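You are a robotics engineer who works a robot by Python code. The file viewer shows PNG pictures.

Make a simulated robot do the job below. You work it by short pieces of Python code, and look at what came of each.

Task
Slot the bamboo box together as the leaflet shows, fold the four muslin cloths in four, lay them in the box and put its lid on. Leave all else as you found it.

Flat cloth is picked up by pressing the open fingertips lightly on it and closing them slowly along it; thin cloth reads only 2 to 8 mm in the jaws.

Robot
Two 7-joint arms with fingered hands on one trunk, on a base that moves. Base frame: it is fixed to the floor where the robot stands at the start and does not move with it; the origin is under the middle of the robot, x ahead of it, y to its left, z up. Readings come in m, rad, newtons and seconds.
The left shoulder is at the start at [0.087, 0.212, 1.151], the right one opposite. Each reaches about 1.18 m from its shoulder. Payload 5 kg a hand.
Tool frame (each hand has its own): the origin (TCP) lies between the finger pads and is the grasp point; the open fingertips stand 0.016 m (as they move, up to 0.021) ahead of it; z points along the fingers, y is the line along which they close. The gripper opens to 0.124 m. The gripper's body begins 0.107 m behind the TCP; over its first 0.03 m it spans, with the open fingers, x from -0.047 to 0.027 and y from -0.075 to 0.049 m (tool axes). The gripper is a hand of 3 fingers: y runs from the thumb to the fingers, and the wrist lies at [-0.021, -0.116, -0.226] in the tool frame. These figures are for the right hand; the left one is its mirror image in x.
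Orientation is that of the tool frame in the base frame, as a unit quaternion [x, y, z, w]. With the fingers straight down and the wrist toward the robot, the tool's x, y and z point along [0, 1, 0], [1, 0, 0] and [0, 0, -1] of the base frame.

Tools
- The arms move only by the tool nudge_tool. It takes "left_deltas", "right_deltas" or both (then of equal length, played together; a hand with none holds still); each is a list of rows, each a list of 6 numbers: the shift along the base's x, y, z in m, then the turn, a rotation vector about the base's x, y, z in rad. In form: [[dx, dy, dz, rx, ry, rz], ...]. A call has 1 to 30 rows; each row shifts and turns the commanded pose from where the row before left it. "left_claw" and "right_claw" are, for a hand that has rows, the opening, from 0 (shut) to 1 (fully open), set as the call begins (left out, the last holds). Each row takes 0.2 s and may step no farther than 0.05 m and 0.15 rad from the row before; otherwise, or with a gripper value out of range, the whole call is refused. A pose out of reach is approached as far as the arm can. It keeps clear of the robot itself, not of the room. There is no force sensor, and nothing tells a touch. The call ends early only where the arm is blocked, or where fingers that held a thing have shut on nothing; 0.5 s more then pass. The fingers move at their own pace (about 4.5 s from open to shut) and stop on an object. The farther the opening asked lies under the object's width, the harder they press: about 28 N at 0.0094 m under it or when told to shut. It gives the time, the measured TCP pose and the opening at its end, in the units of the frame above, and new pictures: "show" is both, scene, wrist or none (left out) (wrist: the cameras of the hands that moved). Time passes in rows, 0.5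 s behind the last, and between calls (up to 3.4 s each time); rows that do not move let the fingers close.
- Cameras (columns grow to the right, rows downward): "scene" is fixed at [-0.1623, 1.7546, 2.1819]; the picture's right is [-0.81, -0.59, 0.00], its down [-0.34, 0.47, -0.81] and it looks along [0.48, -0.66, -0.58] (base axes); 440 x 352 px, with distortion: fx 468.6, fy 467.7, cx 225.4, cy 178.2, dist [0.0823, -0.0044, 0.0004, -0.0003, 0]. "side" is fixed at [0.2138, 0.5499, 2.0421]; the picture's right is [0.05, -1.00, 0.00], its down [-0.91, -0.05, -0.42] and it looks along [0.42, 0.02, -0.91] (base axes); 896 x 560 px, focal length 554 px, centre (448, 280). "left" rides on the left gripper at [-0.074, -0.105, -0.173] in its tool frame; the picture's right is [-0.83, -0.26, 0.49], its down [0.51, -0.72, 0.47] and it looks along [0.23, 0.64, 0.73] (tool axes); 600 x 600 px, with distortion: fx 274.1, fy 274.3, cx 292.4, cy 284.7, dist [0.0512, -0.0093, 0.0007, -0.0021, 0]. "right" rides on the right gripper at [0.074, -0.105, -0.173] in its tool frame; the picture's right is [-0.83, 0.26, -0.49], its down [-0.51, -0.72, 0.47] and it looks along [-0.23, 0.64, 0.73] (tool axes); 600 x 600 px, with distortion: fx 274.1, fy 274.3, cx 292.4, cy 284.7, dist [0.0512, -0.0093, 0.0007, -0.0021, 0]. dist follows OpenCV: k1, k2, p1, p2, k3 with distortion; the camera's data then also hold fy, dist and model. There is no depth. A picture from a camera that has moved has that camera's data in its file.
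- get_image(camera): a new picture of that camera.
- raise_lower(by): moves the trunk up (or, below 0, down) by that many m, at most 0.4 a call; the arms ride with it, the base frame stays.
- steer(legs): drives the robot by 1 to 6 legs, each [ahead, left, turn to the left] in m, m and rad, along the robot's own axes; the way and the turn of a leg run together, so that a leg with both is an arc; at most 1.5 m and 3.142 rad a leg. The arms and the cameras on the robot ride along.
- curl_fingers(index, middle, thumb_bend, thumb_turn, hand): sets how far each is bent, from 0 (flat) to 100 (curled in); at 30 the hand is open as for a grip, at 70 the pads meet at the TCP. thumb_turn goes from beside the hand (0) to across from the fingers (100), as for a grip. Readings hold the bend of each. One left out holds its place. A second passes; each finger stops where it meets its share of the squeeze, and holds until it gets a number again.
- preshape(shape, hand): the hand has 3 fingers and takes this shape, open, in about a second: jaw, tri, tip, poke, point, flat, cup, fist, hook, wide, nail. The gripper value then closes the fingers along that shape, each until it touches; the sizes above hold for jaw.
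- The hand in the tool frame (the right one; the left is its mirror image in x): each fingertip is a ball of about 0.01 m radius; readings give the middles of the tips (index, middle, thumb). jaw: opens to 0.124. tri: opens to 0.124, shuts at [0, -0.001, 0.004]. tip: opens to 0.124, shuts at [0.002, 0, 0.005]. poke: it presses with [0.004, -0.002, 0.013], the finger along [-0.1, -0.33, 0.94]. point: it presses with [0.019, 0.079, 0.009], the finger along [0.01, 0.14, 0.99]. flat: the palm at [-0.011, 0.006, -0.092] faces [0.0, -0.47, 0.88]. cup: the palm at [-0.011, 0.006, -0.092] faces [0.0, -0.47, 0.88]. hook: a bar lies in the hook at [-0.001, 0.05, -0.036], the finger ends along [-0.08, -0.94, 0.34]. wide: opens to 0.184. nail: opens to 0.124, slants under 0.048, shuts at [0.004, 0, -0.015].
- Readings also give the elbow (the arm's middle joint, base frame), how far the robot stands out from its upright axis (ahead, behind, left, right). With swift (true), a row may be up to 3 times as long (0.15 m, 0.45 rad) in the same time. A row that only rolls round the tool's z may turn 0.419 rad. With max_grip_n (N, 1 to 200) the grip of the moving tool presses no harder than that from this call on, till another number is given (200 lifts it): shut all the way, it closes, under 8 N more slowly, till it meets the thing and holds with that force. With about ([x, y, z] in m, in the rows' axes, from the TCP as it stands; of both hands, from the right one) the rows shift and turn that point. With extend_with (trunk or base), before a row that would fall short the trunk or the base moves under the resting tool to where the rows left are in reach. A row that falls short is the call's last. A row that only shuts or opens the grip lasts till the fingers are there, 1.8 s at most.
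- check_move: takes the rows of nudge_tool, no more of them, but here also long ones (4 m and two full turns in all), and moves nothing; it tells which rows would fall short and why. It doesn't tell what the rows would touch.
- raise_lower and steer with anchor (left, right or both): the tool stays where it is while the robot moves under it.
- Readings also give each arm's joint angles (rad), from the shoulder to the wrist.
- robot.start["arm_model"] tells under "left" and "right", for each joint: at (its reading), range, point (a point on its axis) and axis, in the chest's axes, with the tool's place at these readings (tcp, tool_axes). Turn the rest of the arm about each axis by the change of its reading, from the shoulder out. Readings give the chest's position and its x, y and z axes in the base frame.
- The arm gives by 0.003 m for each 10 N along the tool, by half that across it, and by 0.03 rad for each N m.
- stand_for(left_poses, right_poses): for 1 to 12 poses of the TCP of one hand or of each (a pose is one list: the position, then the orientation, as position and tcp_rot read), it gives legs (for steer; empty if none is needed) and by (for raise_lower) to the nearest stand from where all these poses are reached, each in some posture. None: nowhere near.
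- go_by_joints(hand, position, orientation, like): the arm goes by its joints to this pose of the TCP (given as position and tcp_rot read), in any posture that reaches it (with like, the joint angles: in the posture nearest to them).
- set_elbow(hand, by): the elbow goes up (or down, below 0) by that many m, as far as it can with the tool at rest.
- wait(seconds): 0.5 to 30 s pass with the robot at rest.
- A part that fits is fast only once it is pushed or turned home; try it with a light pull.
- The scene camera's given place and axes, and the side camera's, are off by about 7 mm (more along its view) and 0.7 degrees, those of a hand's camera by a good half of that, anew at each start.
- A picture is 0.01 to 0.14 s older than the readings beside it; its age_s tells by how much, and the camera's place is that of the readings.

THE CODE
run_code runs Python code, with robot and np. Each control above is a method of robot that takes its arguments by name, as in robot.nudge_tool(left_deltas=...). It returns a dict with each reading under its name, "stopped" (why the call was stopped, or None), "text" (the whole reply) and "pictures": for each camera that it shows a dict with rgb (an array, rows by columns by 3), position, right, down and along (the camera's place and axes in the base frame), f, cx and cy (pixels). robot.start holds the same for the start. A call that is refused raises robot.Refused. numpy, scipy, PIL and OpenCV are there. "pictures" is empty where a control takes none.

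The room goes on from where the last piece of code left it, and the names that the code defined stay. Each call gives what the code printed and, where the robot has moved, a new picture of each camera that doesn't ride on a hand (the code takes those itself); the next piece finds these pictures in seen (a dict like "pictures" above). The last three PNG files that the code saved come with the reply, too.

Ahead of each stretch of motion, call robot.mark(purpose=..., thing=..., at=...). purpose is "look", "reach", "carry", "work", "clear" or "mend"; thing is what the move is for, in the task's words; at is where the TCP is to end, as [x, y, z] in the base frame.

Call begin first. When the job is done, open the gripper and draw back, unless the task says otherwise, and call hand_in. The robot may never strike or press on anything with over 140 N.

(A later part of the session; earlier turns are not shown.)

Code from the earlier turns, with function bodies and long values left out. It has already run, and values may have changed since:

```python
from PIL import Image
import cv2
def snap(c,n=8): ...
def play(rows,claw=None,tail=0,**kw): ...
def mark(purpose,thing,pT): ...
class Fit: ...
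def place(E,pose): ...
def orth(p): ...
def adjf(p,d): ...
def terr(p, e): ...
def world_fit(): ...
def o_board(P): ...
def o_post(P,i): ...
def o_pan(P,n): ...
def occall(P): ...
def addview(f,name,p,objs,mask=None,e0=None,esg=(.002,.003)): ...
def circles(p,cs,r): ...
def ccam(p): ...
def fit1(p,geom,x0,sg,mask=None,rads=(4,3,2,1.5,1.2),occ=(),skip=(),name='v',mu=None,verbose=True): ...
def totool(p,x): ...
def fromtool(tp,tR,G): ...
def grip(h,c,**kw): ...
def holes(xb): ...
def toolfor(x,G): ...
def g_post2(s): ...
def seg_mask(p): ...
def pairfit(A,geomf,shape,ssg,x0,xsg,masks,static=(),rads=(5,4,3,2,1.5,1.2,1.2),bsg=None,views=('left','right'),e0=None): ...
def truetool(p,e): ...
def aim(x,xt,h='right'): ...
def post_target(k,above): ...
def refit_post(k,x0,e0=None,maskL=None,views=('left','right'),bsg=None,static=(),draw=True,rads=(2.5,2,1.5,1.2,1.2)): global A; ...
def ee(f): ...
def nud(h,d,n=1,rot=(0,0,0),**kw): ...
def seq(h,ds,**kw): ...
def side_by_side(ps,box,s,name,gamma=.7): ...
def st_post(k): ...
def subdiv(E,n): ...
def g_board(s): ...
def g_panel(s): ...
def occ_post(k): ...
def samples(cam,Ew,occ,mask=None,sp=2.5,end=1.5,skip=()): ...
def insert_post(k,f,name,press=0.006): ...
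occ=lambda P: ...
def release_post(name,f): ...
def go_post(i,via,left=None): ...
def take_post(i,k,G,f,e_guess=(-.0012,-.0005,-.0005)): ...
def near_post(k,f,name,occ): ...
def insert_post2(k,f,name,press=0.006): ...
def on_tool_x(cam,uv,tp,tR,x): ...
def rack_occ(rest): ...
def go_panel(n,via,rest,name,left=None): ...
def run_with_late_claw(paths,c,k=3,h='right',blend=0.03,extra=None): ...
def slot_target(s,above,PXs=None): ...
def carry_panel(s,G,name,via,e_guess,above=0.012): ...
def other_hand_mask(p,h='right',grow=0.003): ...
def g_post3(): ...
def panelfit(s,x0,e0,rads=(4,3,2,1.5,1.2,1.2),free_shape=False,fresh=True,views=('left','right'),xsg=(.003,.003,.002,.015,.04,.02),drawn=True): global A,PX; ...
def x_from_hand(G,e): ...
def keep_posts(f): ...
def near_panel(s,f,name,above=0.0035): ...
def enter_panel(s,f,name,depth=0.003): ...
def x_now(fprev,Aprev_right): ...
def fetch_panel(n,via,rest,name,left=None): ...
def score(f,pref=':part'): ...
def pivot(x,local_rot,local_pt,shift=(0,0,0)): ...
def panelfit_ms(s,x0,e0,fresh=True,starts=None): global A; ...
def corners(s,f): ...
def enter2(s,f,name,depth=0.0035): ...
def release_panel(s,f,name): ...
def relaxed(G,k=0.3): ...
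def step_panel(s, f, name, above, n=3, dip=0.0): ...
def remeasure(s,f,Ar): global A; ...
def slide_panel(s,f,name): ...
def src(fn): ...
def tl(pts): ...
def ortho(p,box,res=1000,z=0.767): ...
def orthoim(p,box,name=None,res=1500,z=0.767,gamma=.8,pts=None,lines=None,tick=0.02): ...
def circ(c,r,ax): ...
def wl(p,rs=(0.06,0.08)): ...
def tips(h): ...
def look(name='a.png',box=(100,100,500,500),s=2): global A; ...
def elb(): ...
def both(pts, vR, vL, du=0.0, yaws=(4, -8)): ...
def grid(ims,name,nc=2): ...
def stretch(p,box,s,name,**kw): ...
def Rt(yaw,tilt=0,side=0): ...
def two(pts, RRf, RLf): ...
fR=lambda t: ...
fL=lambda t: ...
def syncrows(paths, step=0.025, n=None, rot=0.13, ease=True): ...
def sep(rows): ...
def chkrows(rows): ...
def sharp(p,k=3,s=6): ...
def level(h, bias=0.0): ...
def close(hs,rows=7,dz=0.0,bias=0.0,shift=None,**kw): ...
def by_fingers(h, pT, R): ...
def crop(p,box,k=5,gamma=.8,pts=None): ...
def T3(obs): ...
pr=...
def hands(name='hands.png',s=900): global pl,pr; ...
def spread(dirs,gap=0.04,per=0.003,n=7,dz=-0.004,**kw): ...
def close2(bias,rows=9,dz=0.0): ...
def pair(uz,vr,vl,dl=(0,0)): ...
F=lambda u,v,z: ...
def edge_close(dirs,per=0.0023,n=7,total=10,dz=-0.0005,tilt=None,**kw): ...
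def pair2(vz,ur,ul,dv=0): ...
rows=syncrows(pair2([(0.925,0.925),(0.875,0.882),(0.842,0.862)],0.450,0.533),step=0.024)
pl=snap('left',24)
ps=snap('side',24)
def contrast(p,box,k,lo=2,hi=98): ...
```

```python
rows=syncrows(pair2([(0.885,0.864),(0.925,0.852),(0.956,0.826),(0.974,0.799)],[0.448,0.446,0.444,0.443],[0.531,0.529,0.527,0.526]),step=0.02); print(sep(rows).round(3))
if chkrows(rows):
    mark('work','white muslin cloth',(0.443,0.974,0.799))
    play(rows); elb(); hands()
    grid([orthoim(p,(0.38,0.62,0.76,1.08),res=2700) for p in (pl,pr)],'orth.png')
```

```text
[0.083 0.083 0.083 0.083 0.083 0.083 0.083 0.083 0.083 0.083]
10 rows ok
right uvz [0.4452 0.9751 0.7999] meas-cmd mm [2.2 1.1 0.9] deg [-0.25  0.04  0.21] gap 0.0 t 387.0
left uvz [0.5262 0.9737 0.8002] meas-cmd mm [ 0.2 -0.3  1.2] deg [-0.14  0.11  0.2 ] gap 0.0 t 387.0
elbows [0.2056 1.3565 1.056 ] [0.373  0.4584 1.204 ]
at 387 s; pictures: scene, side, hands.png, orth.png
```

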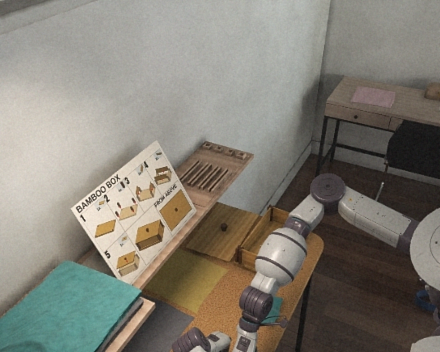

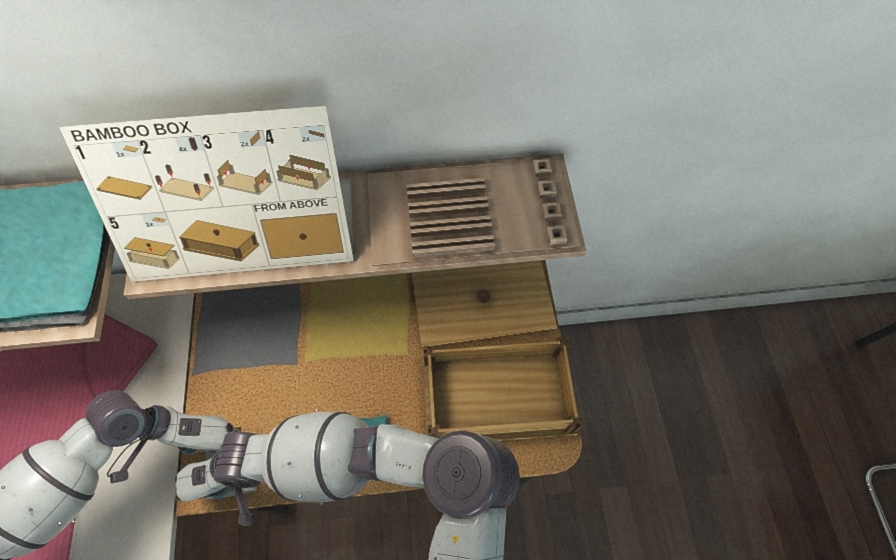

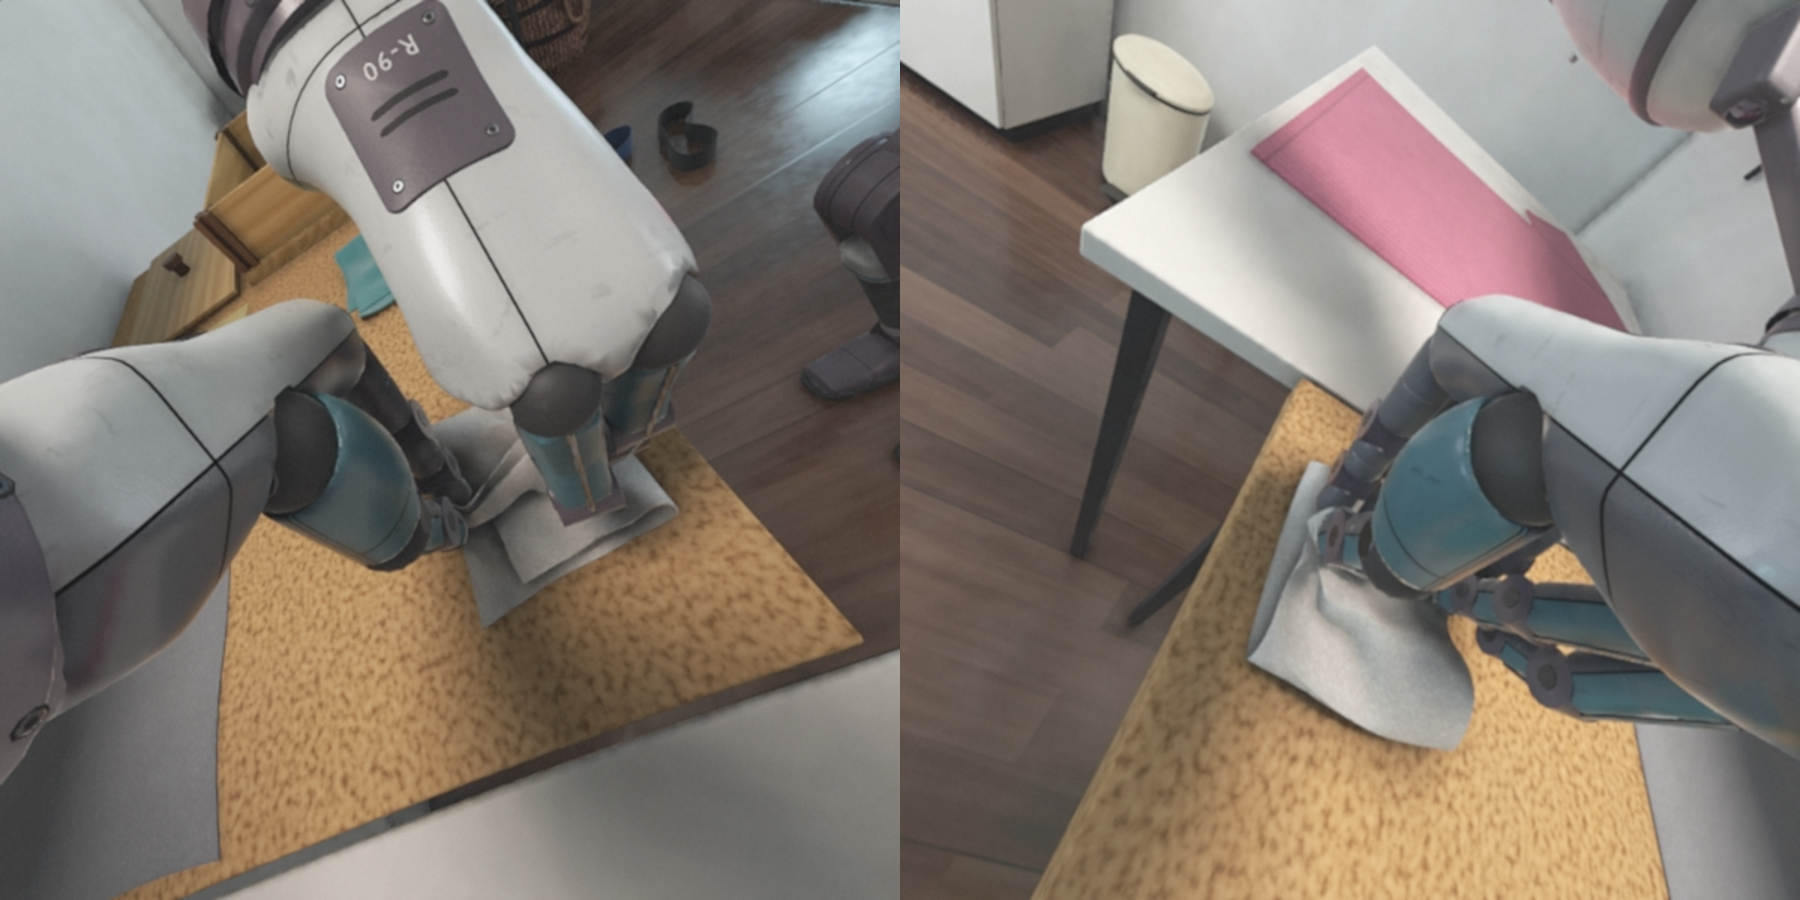

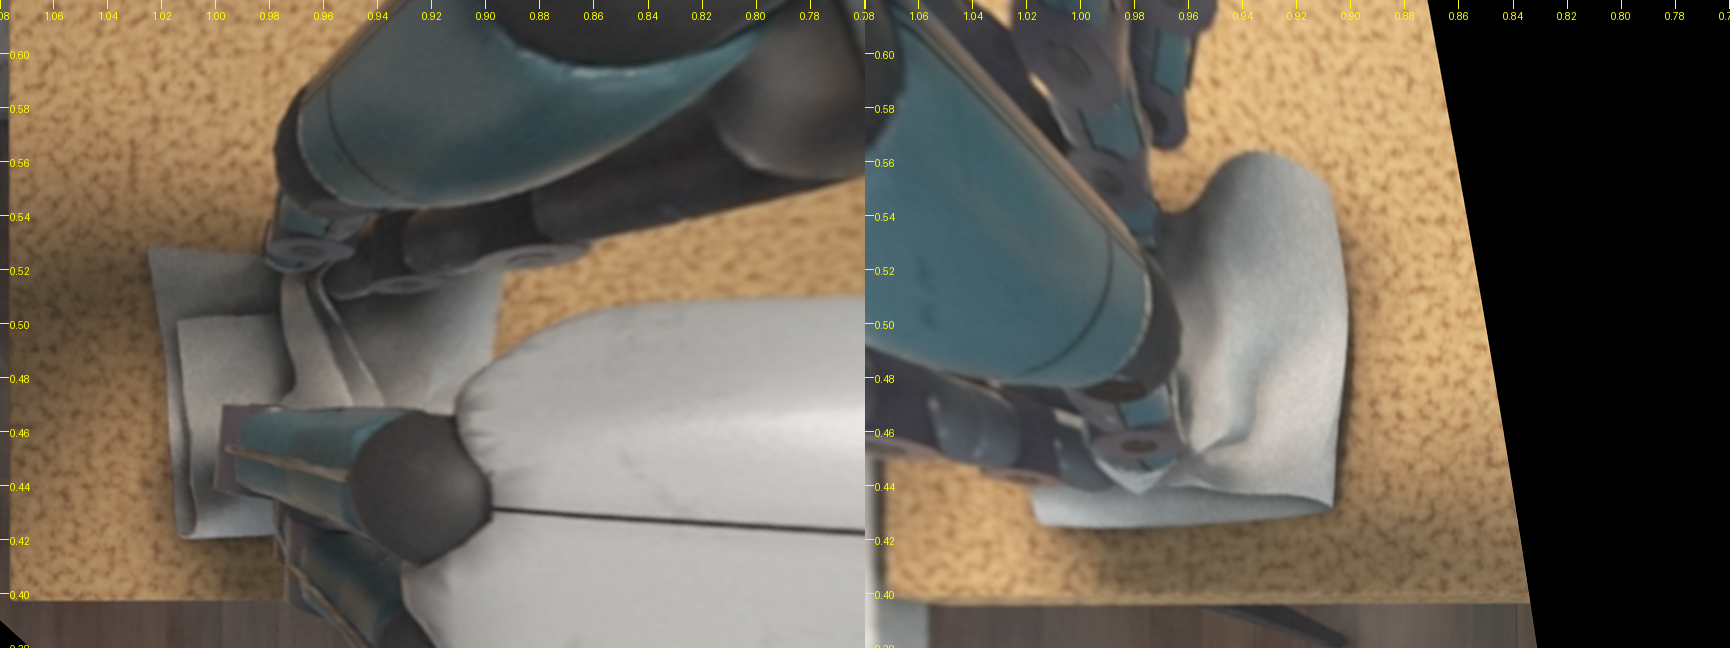

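```python
pl=snap('left',24)
crop(sharp(pl,2),(290,290,470,430),9).save('z.png')
```

```text
at 387 s; pictures: z.png
```

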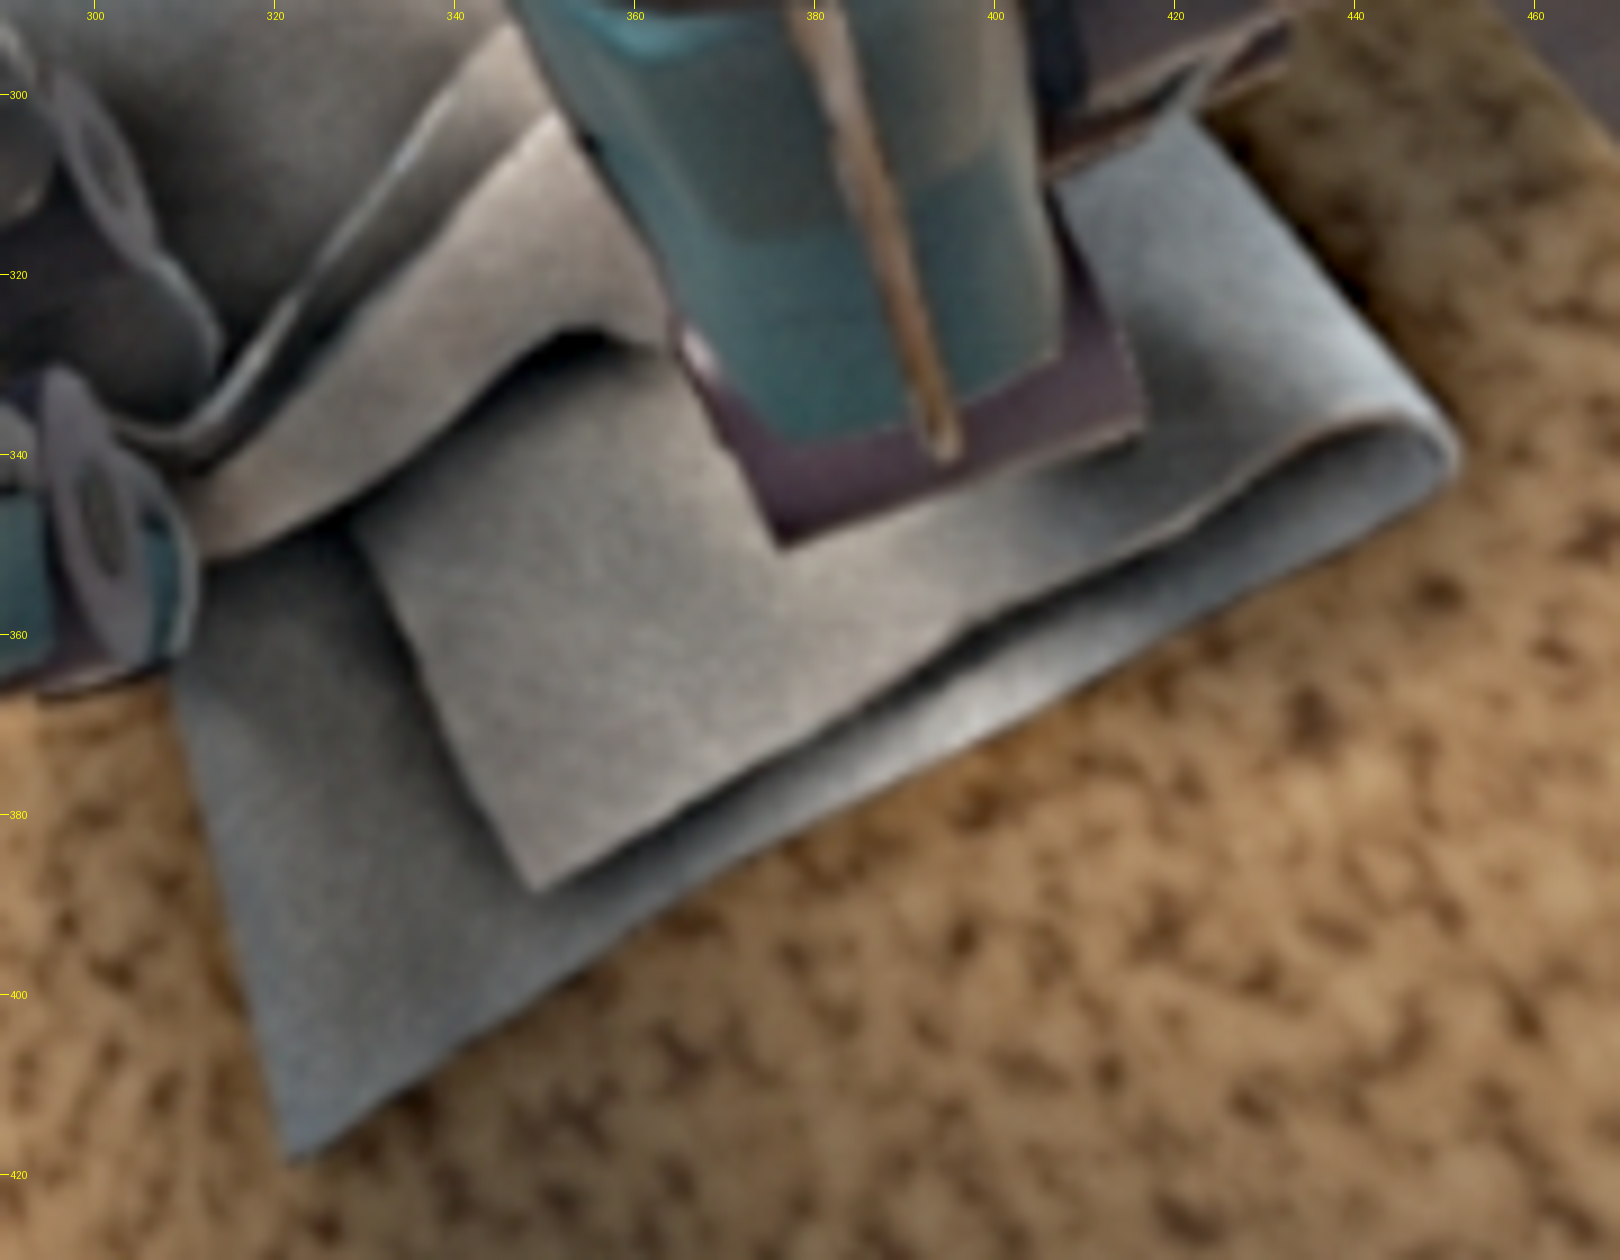

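```python
rows=syncrows(pair2([(0.962,0.86),(0.975,0.94),(0.995,1.016)],[0.445,0.448,0.450],[0.528,0.531,0.533]),step=0.035); print(sep(rows).round(3))
if chkrows(rows):
    mark('mend','white muslin cloth',(0.45,0.995,1.016))
    play(rows); elb(); hands()
    grid([crop(sharp(pl,2),(260,280,500,520),4),crop(sharp(pr,2),(180,260,420,500),4)],'z.png')
```

```text
[0.083 0.083 0.083 0.083 0.083 0.083 0.083 0.083]
8 rows ok
right uvz [0.4513 0.9959 1.0178] meas-cmd mm [1.3 0.9 1.8] deg [-0.15 -0.08  0.21] gap 0.0 t 389.1
left uvz [0.5328 0.9947 1.0175] meas-cmd mm [-0.2 -0.3  1.5] deg [-0.14  0.11  0.2 ] gap 0.0 t 389.1
elbows [0.2145 1.3614 1.1369] [0.3484 0.4511 1.3049]
at 391 s; pictures: scene, side, hands.png, z.png
```

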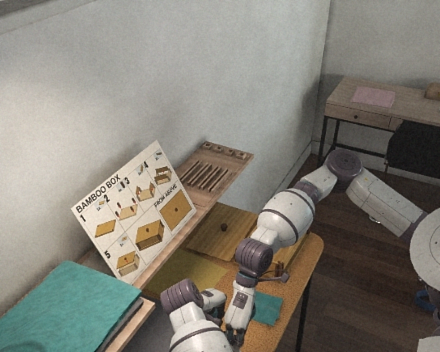

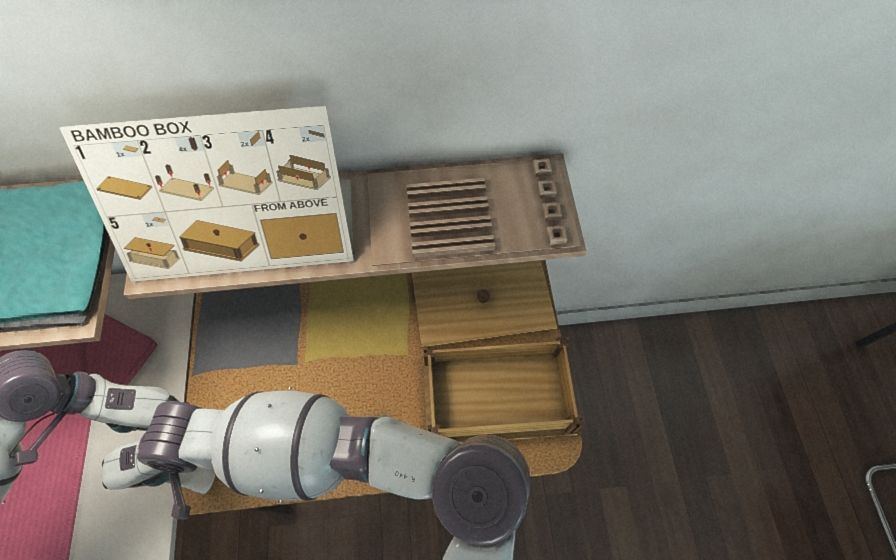

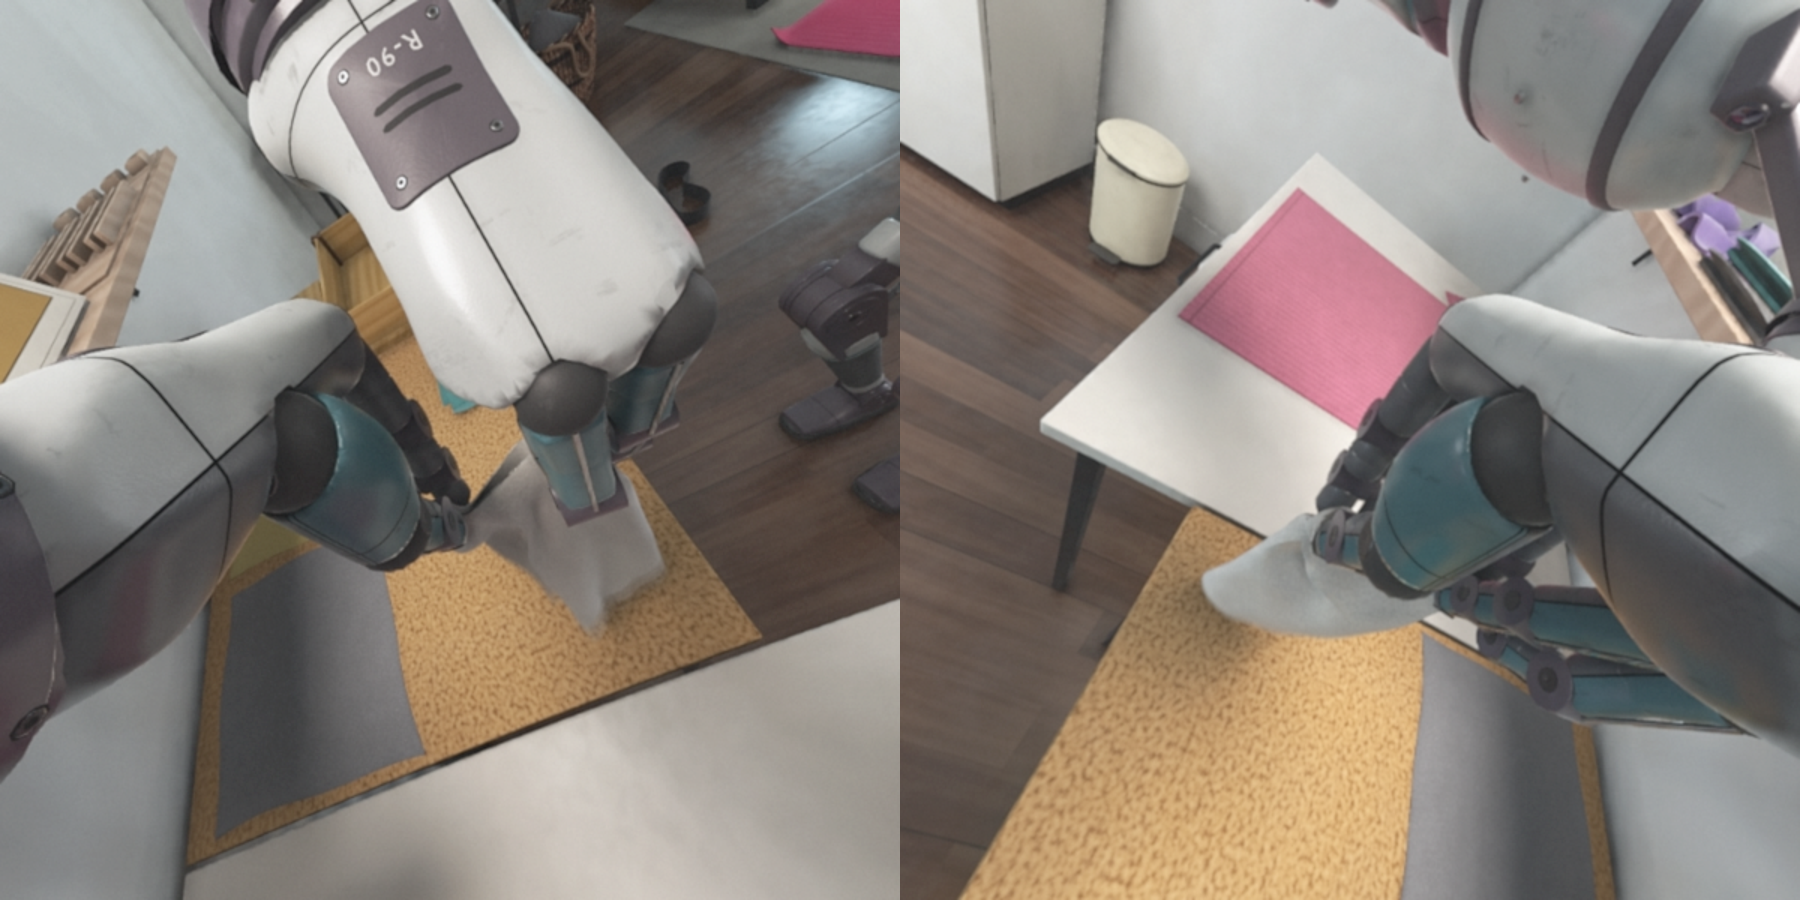

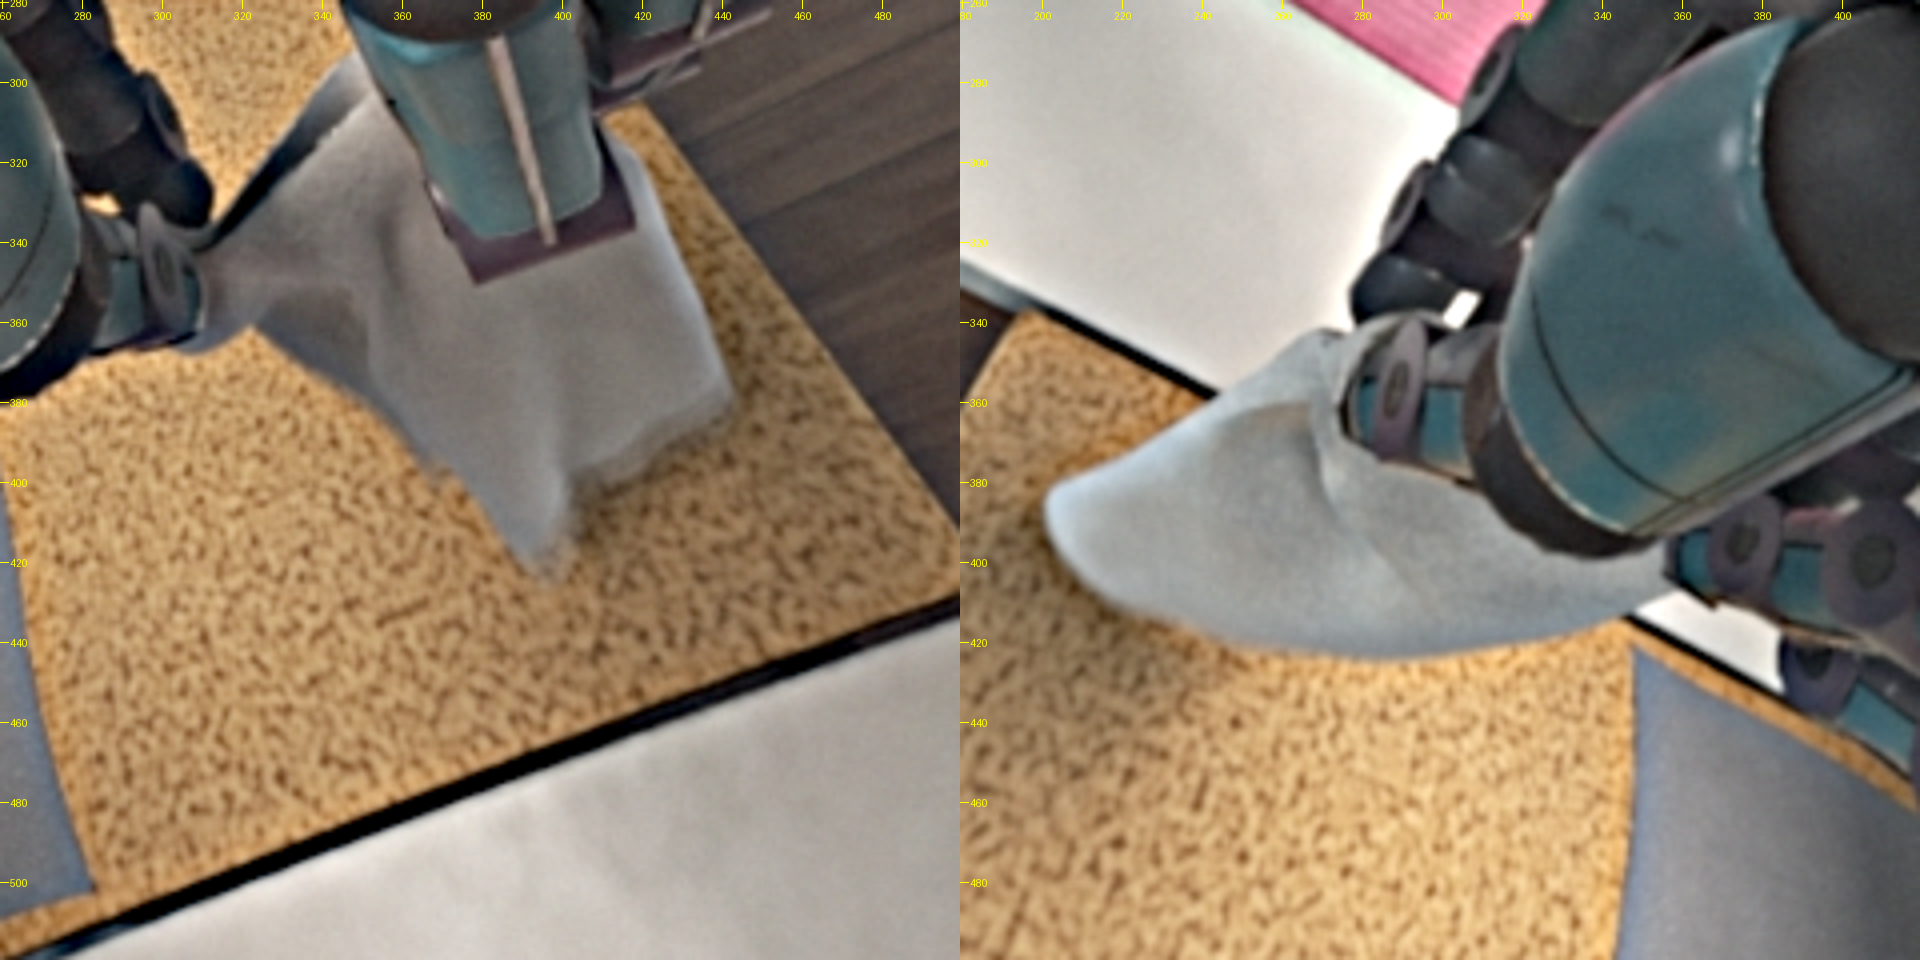

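```python
rows=syncrows(pair2([(0.972,0.985),(0.915,0.938),(0.852,0.892),(0.80,0.862)],0.450,0.533),step=0.026); print(sep(rows).round(3))
if chkrows(rows):
    mark('work','white muslin cloth',(0.45,0.80,0.862))
    play(rows); elb(); hands()
    grid([orthoim(p,(0.38,0.62,0.72,1.04),res=2700) for p in (pl,snap('side'))],'orth.png')
```

```text
[0.083 0.083 0.083 0.083 0.083 0.083 0.083 0.083 0.083 0.083 0.083]
11 rows ok
right uvz [0.4518 0.8008 0.8642] meas-cmd mm [1.8 0.8 2.2] deg [-0.04 -0.21  0.32] gap 0.0 t 394.4
left uvz [0.5335 0.7992 0.863 ] meas-cmd mm [ 0.5 -0.8  1. ] deg [-0.24  0.24  0.2 ] gap 0.0 t 394.4
elbows [0.2952 1.2651 1.0679] [0.296  0.2894 1.2131]
at 394 s; pictures: scene, side, hands.png, orth.png
```

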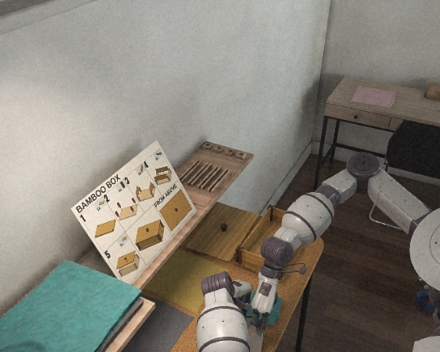

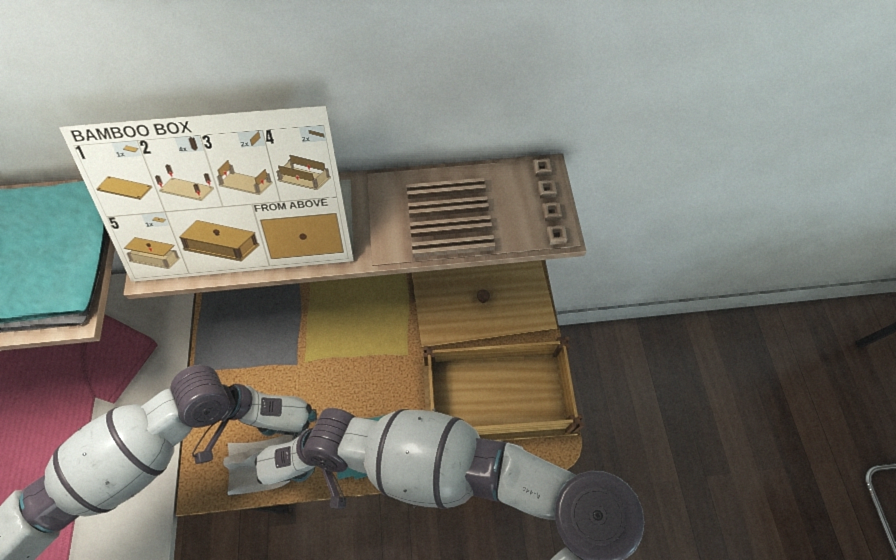

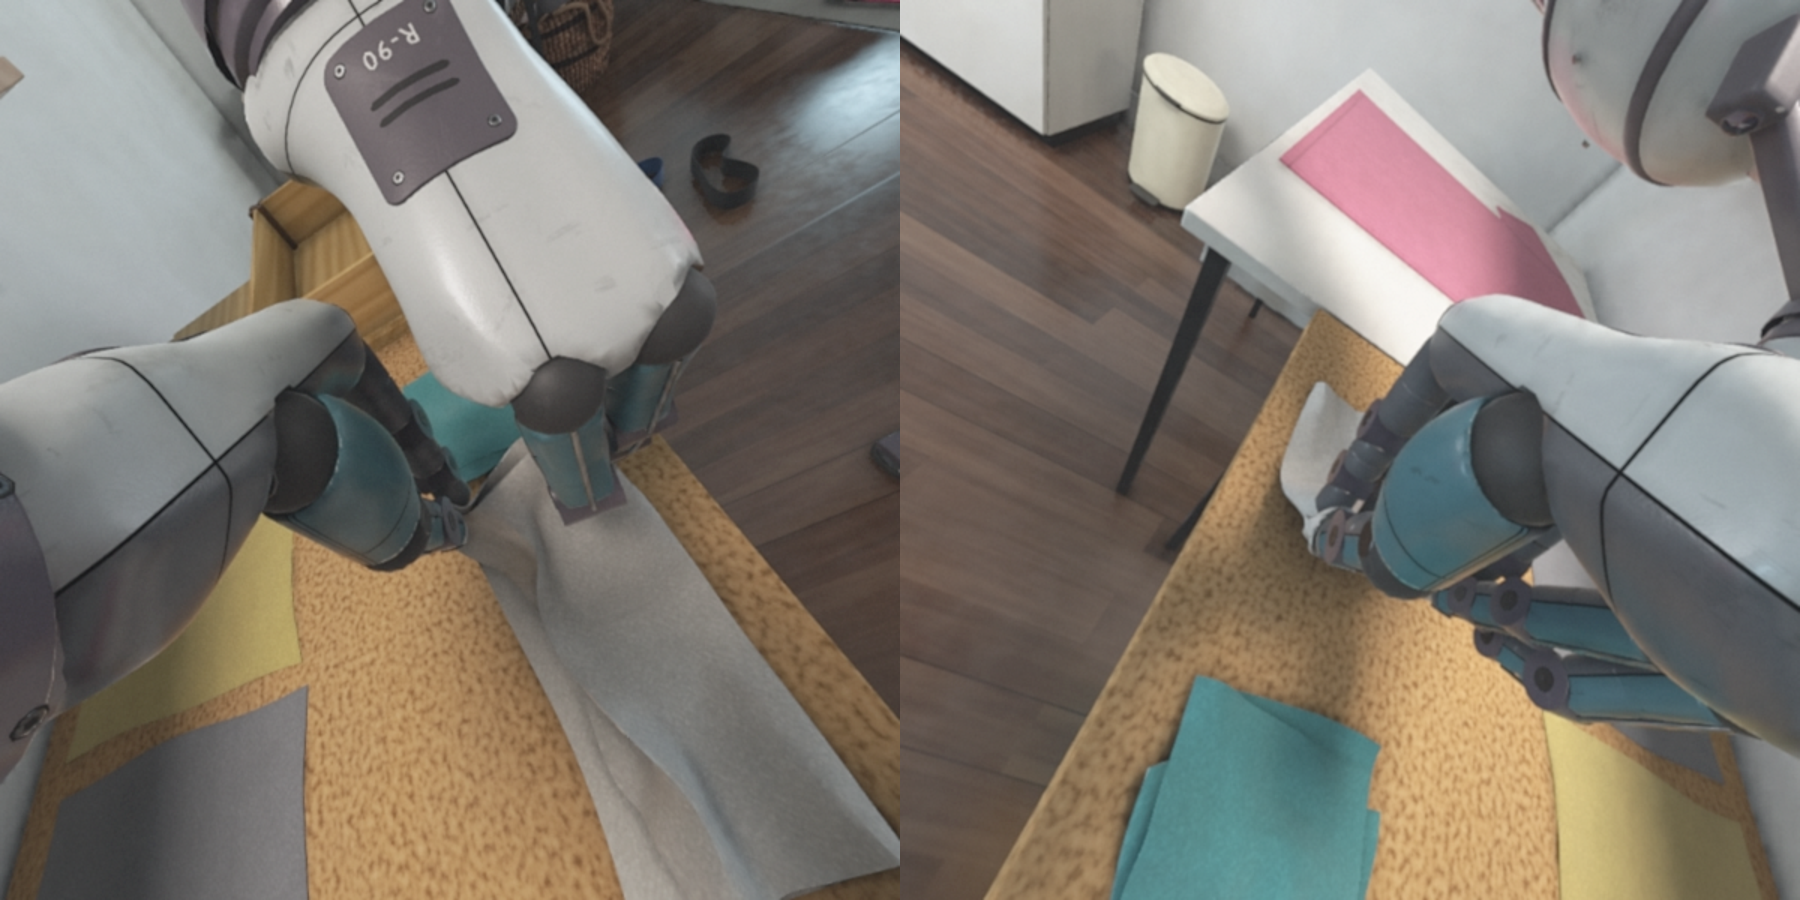

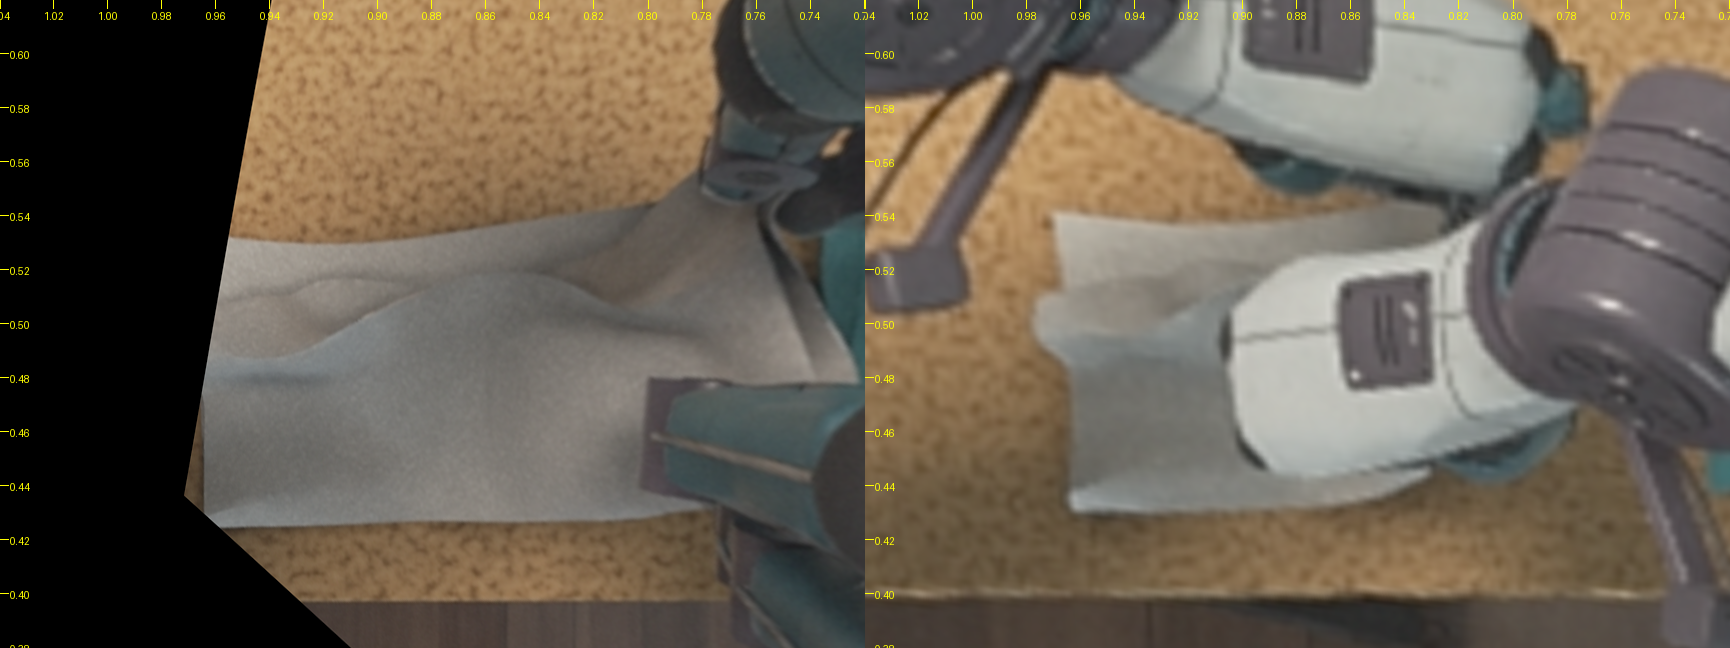

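```python
rows=syncrows(pair2([(0.838,0.864),(0.877,0.852),(0.908,0.826),(0.926,0.799)],[0.449,0.448,0.446,0.445],[0.532,0.531,0.530,0.529]),step=0.02); print(sep(rows).round(3))
if chkrows(rows):
    mark('work','white muslin cloth',(0.445,0.926,0.799))
    play(rows); elb(); hands()
    grid([orthoim(p,(0.38,0.62,0.72,1.04),res=2700) for p in (pl,pr)],'orth.png')
    crop(sharp(pl,2),(290,290,470,430),7).save('z.png')
```

```text
[0.083 0.083 0.083 0.083 0.083 0.084 0.084 0.084 0.084]
9 rows ok
right uvz [0.4469 0.9267 0.8009] meas-cmd mm [1.9 0.7 1.9] deg [-0.15 -0.08  0.21] gap 0.0 t 396.7
left uvz [0.5288 0.9244 0.8003] meas-cmd mm [-0.2 -1.6  1.3] deg [-0.24  0.24  0.32] gap 0.0 t 396.7
elbows [0.2291 1.3335 1.048 ] [0.3601 0.4098 1.1979]
at 397 s; pictures: scene, side, hands.png, orth.png, z.png
```

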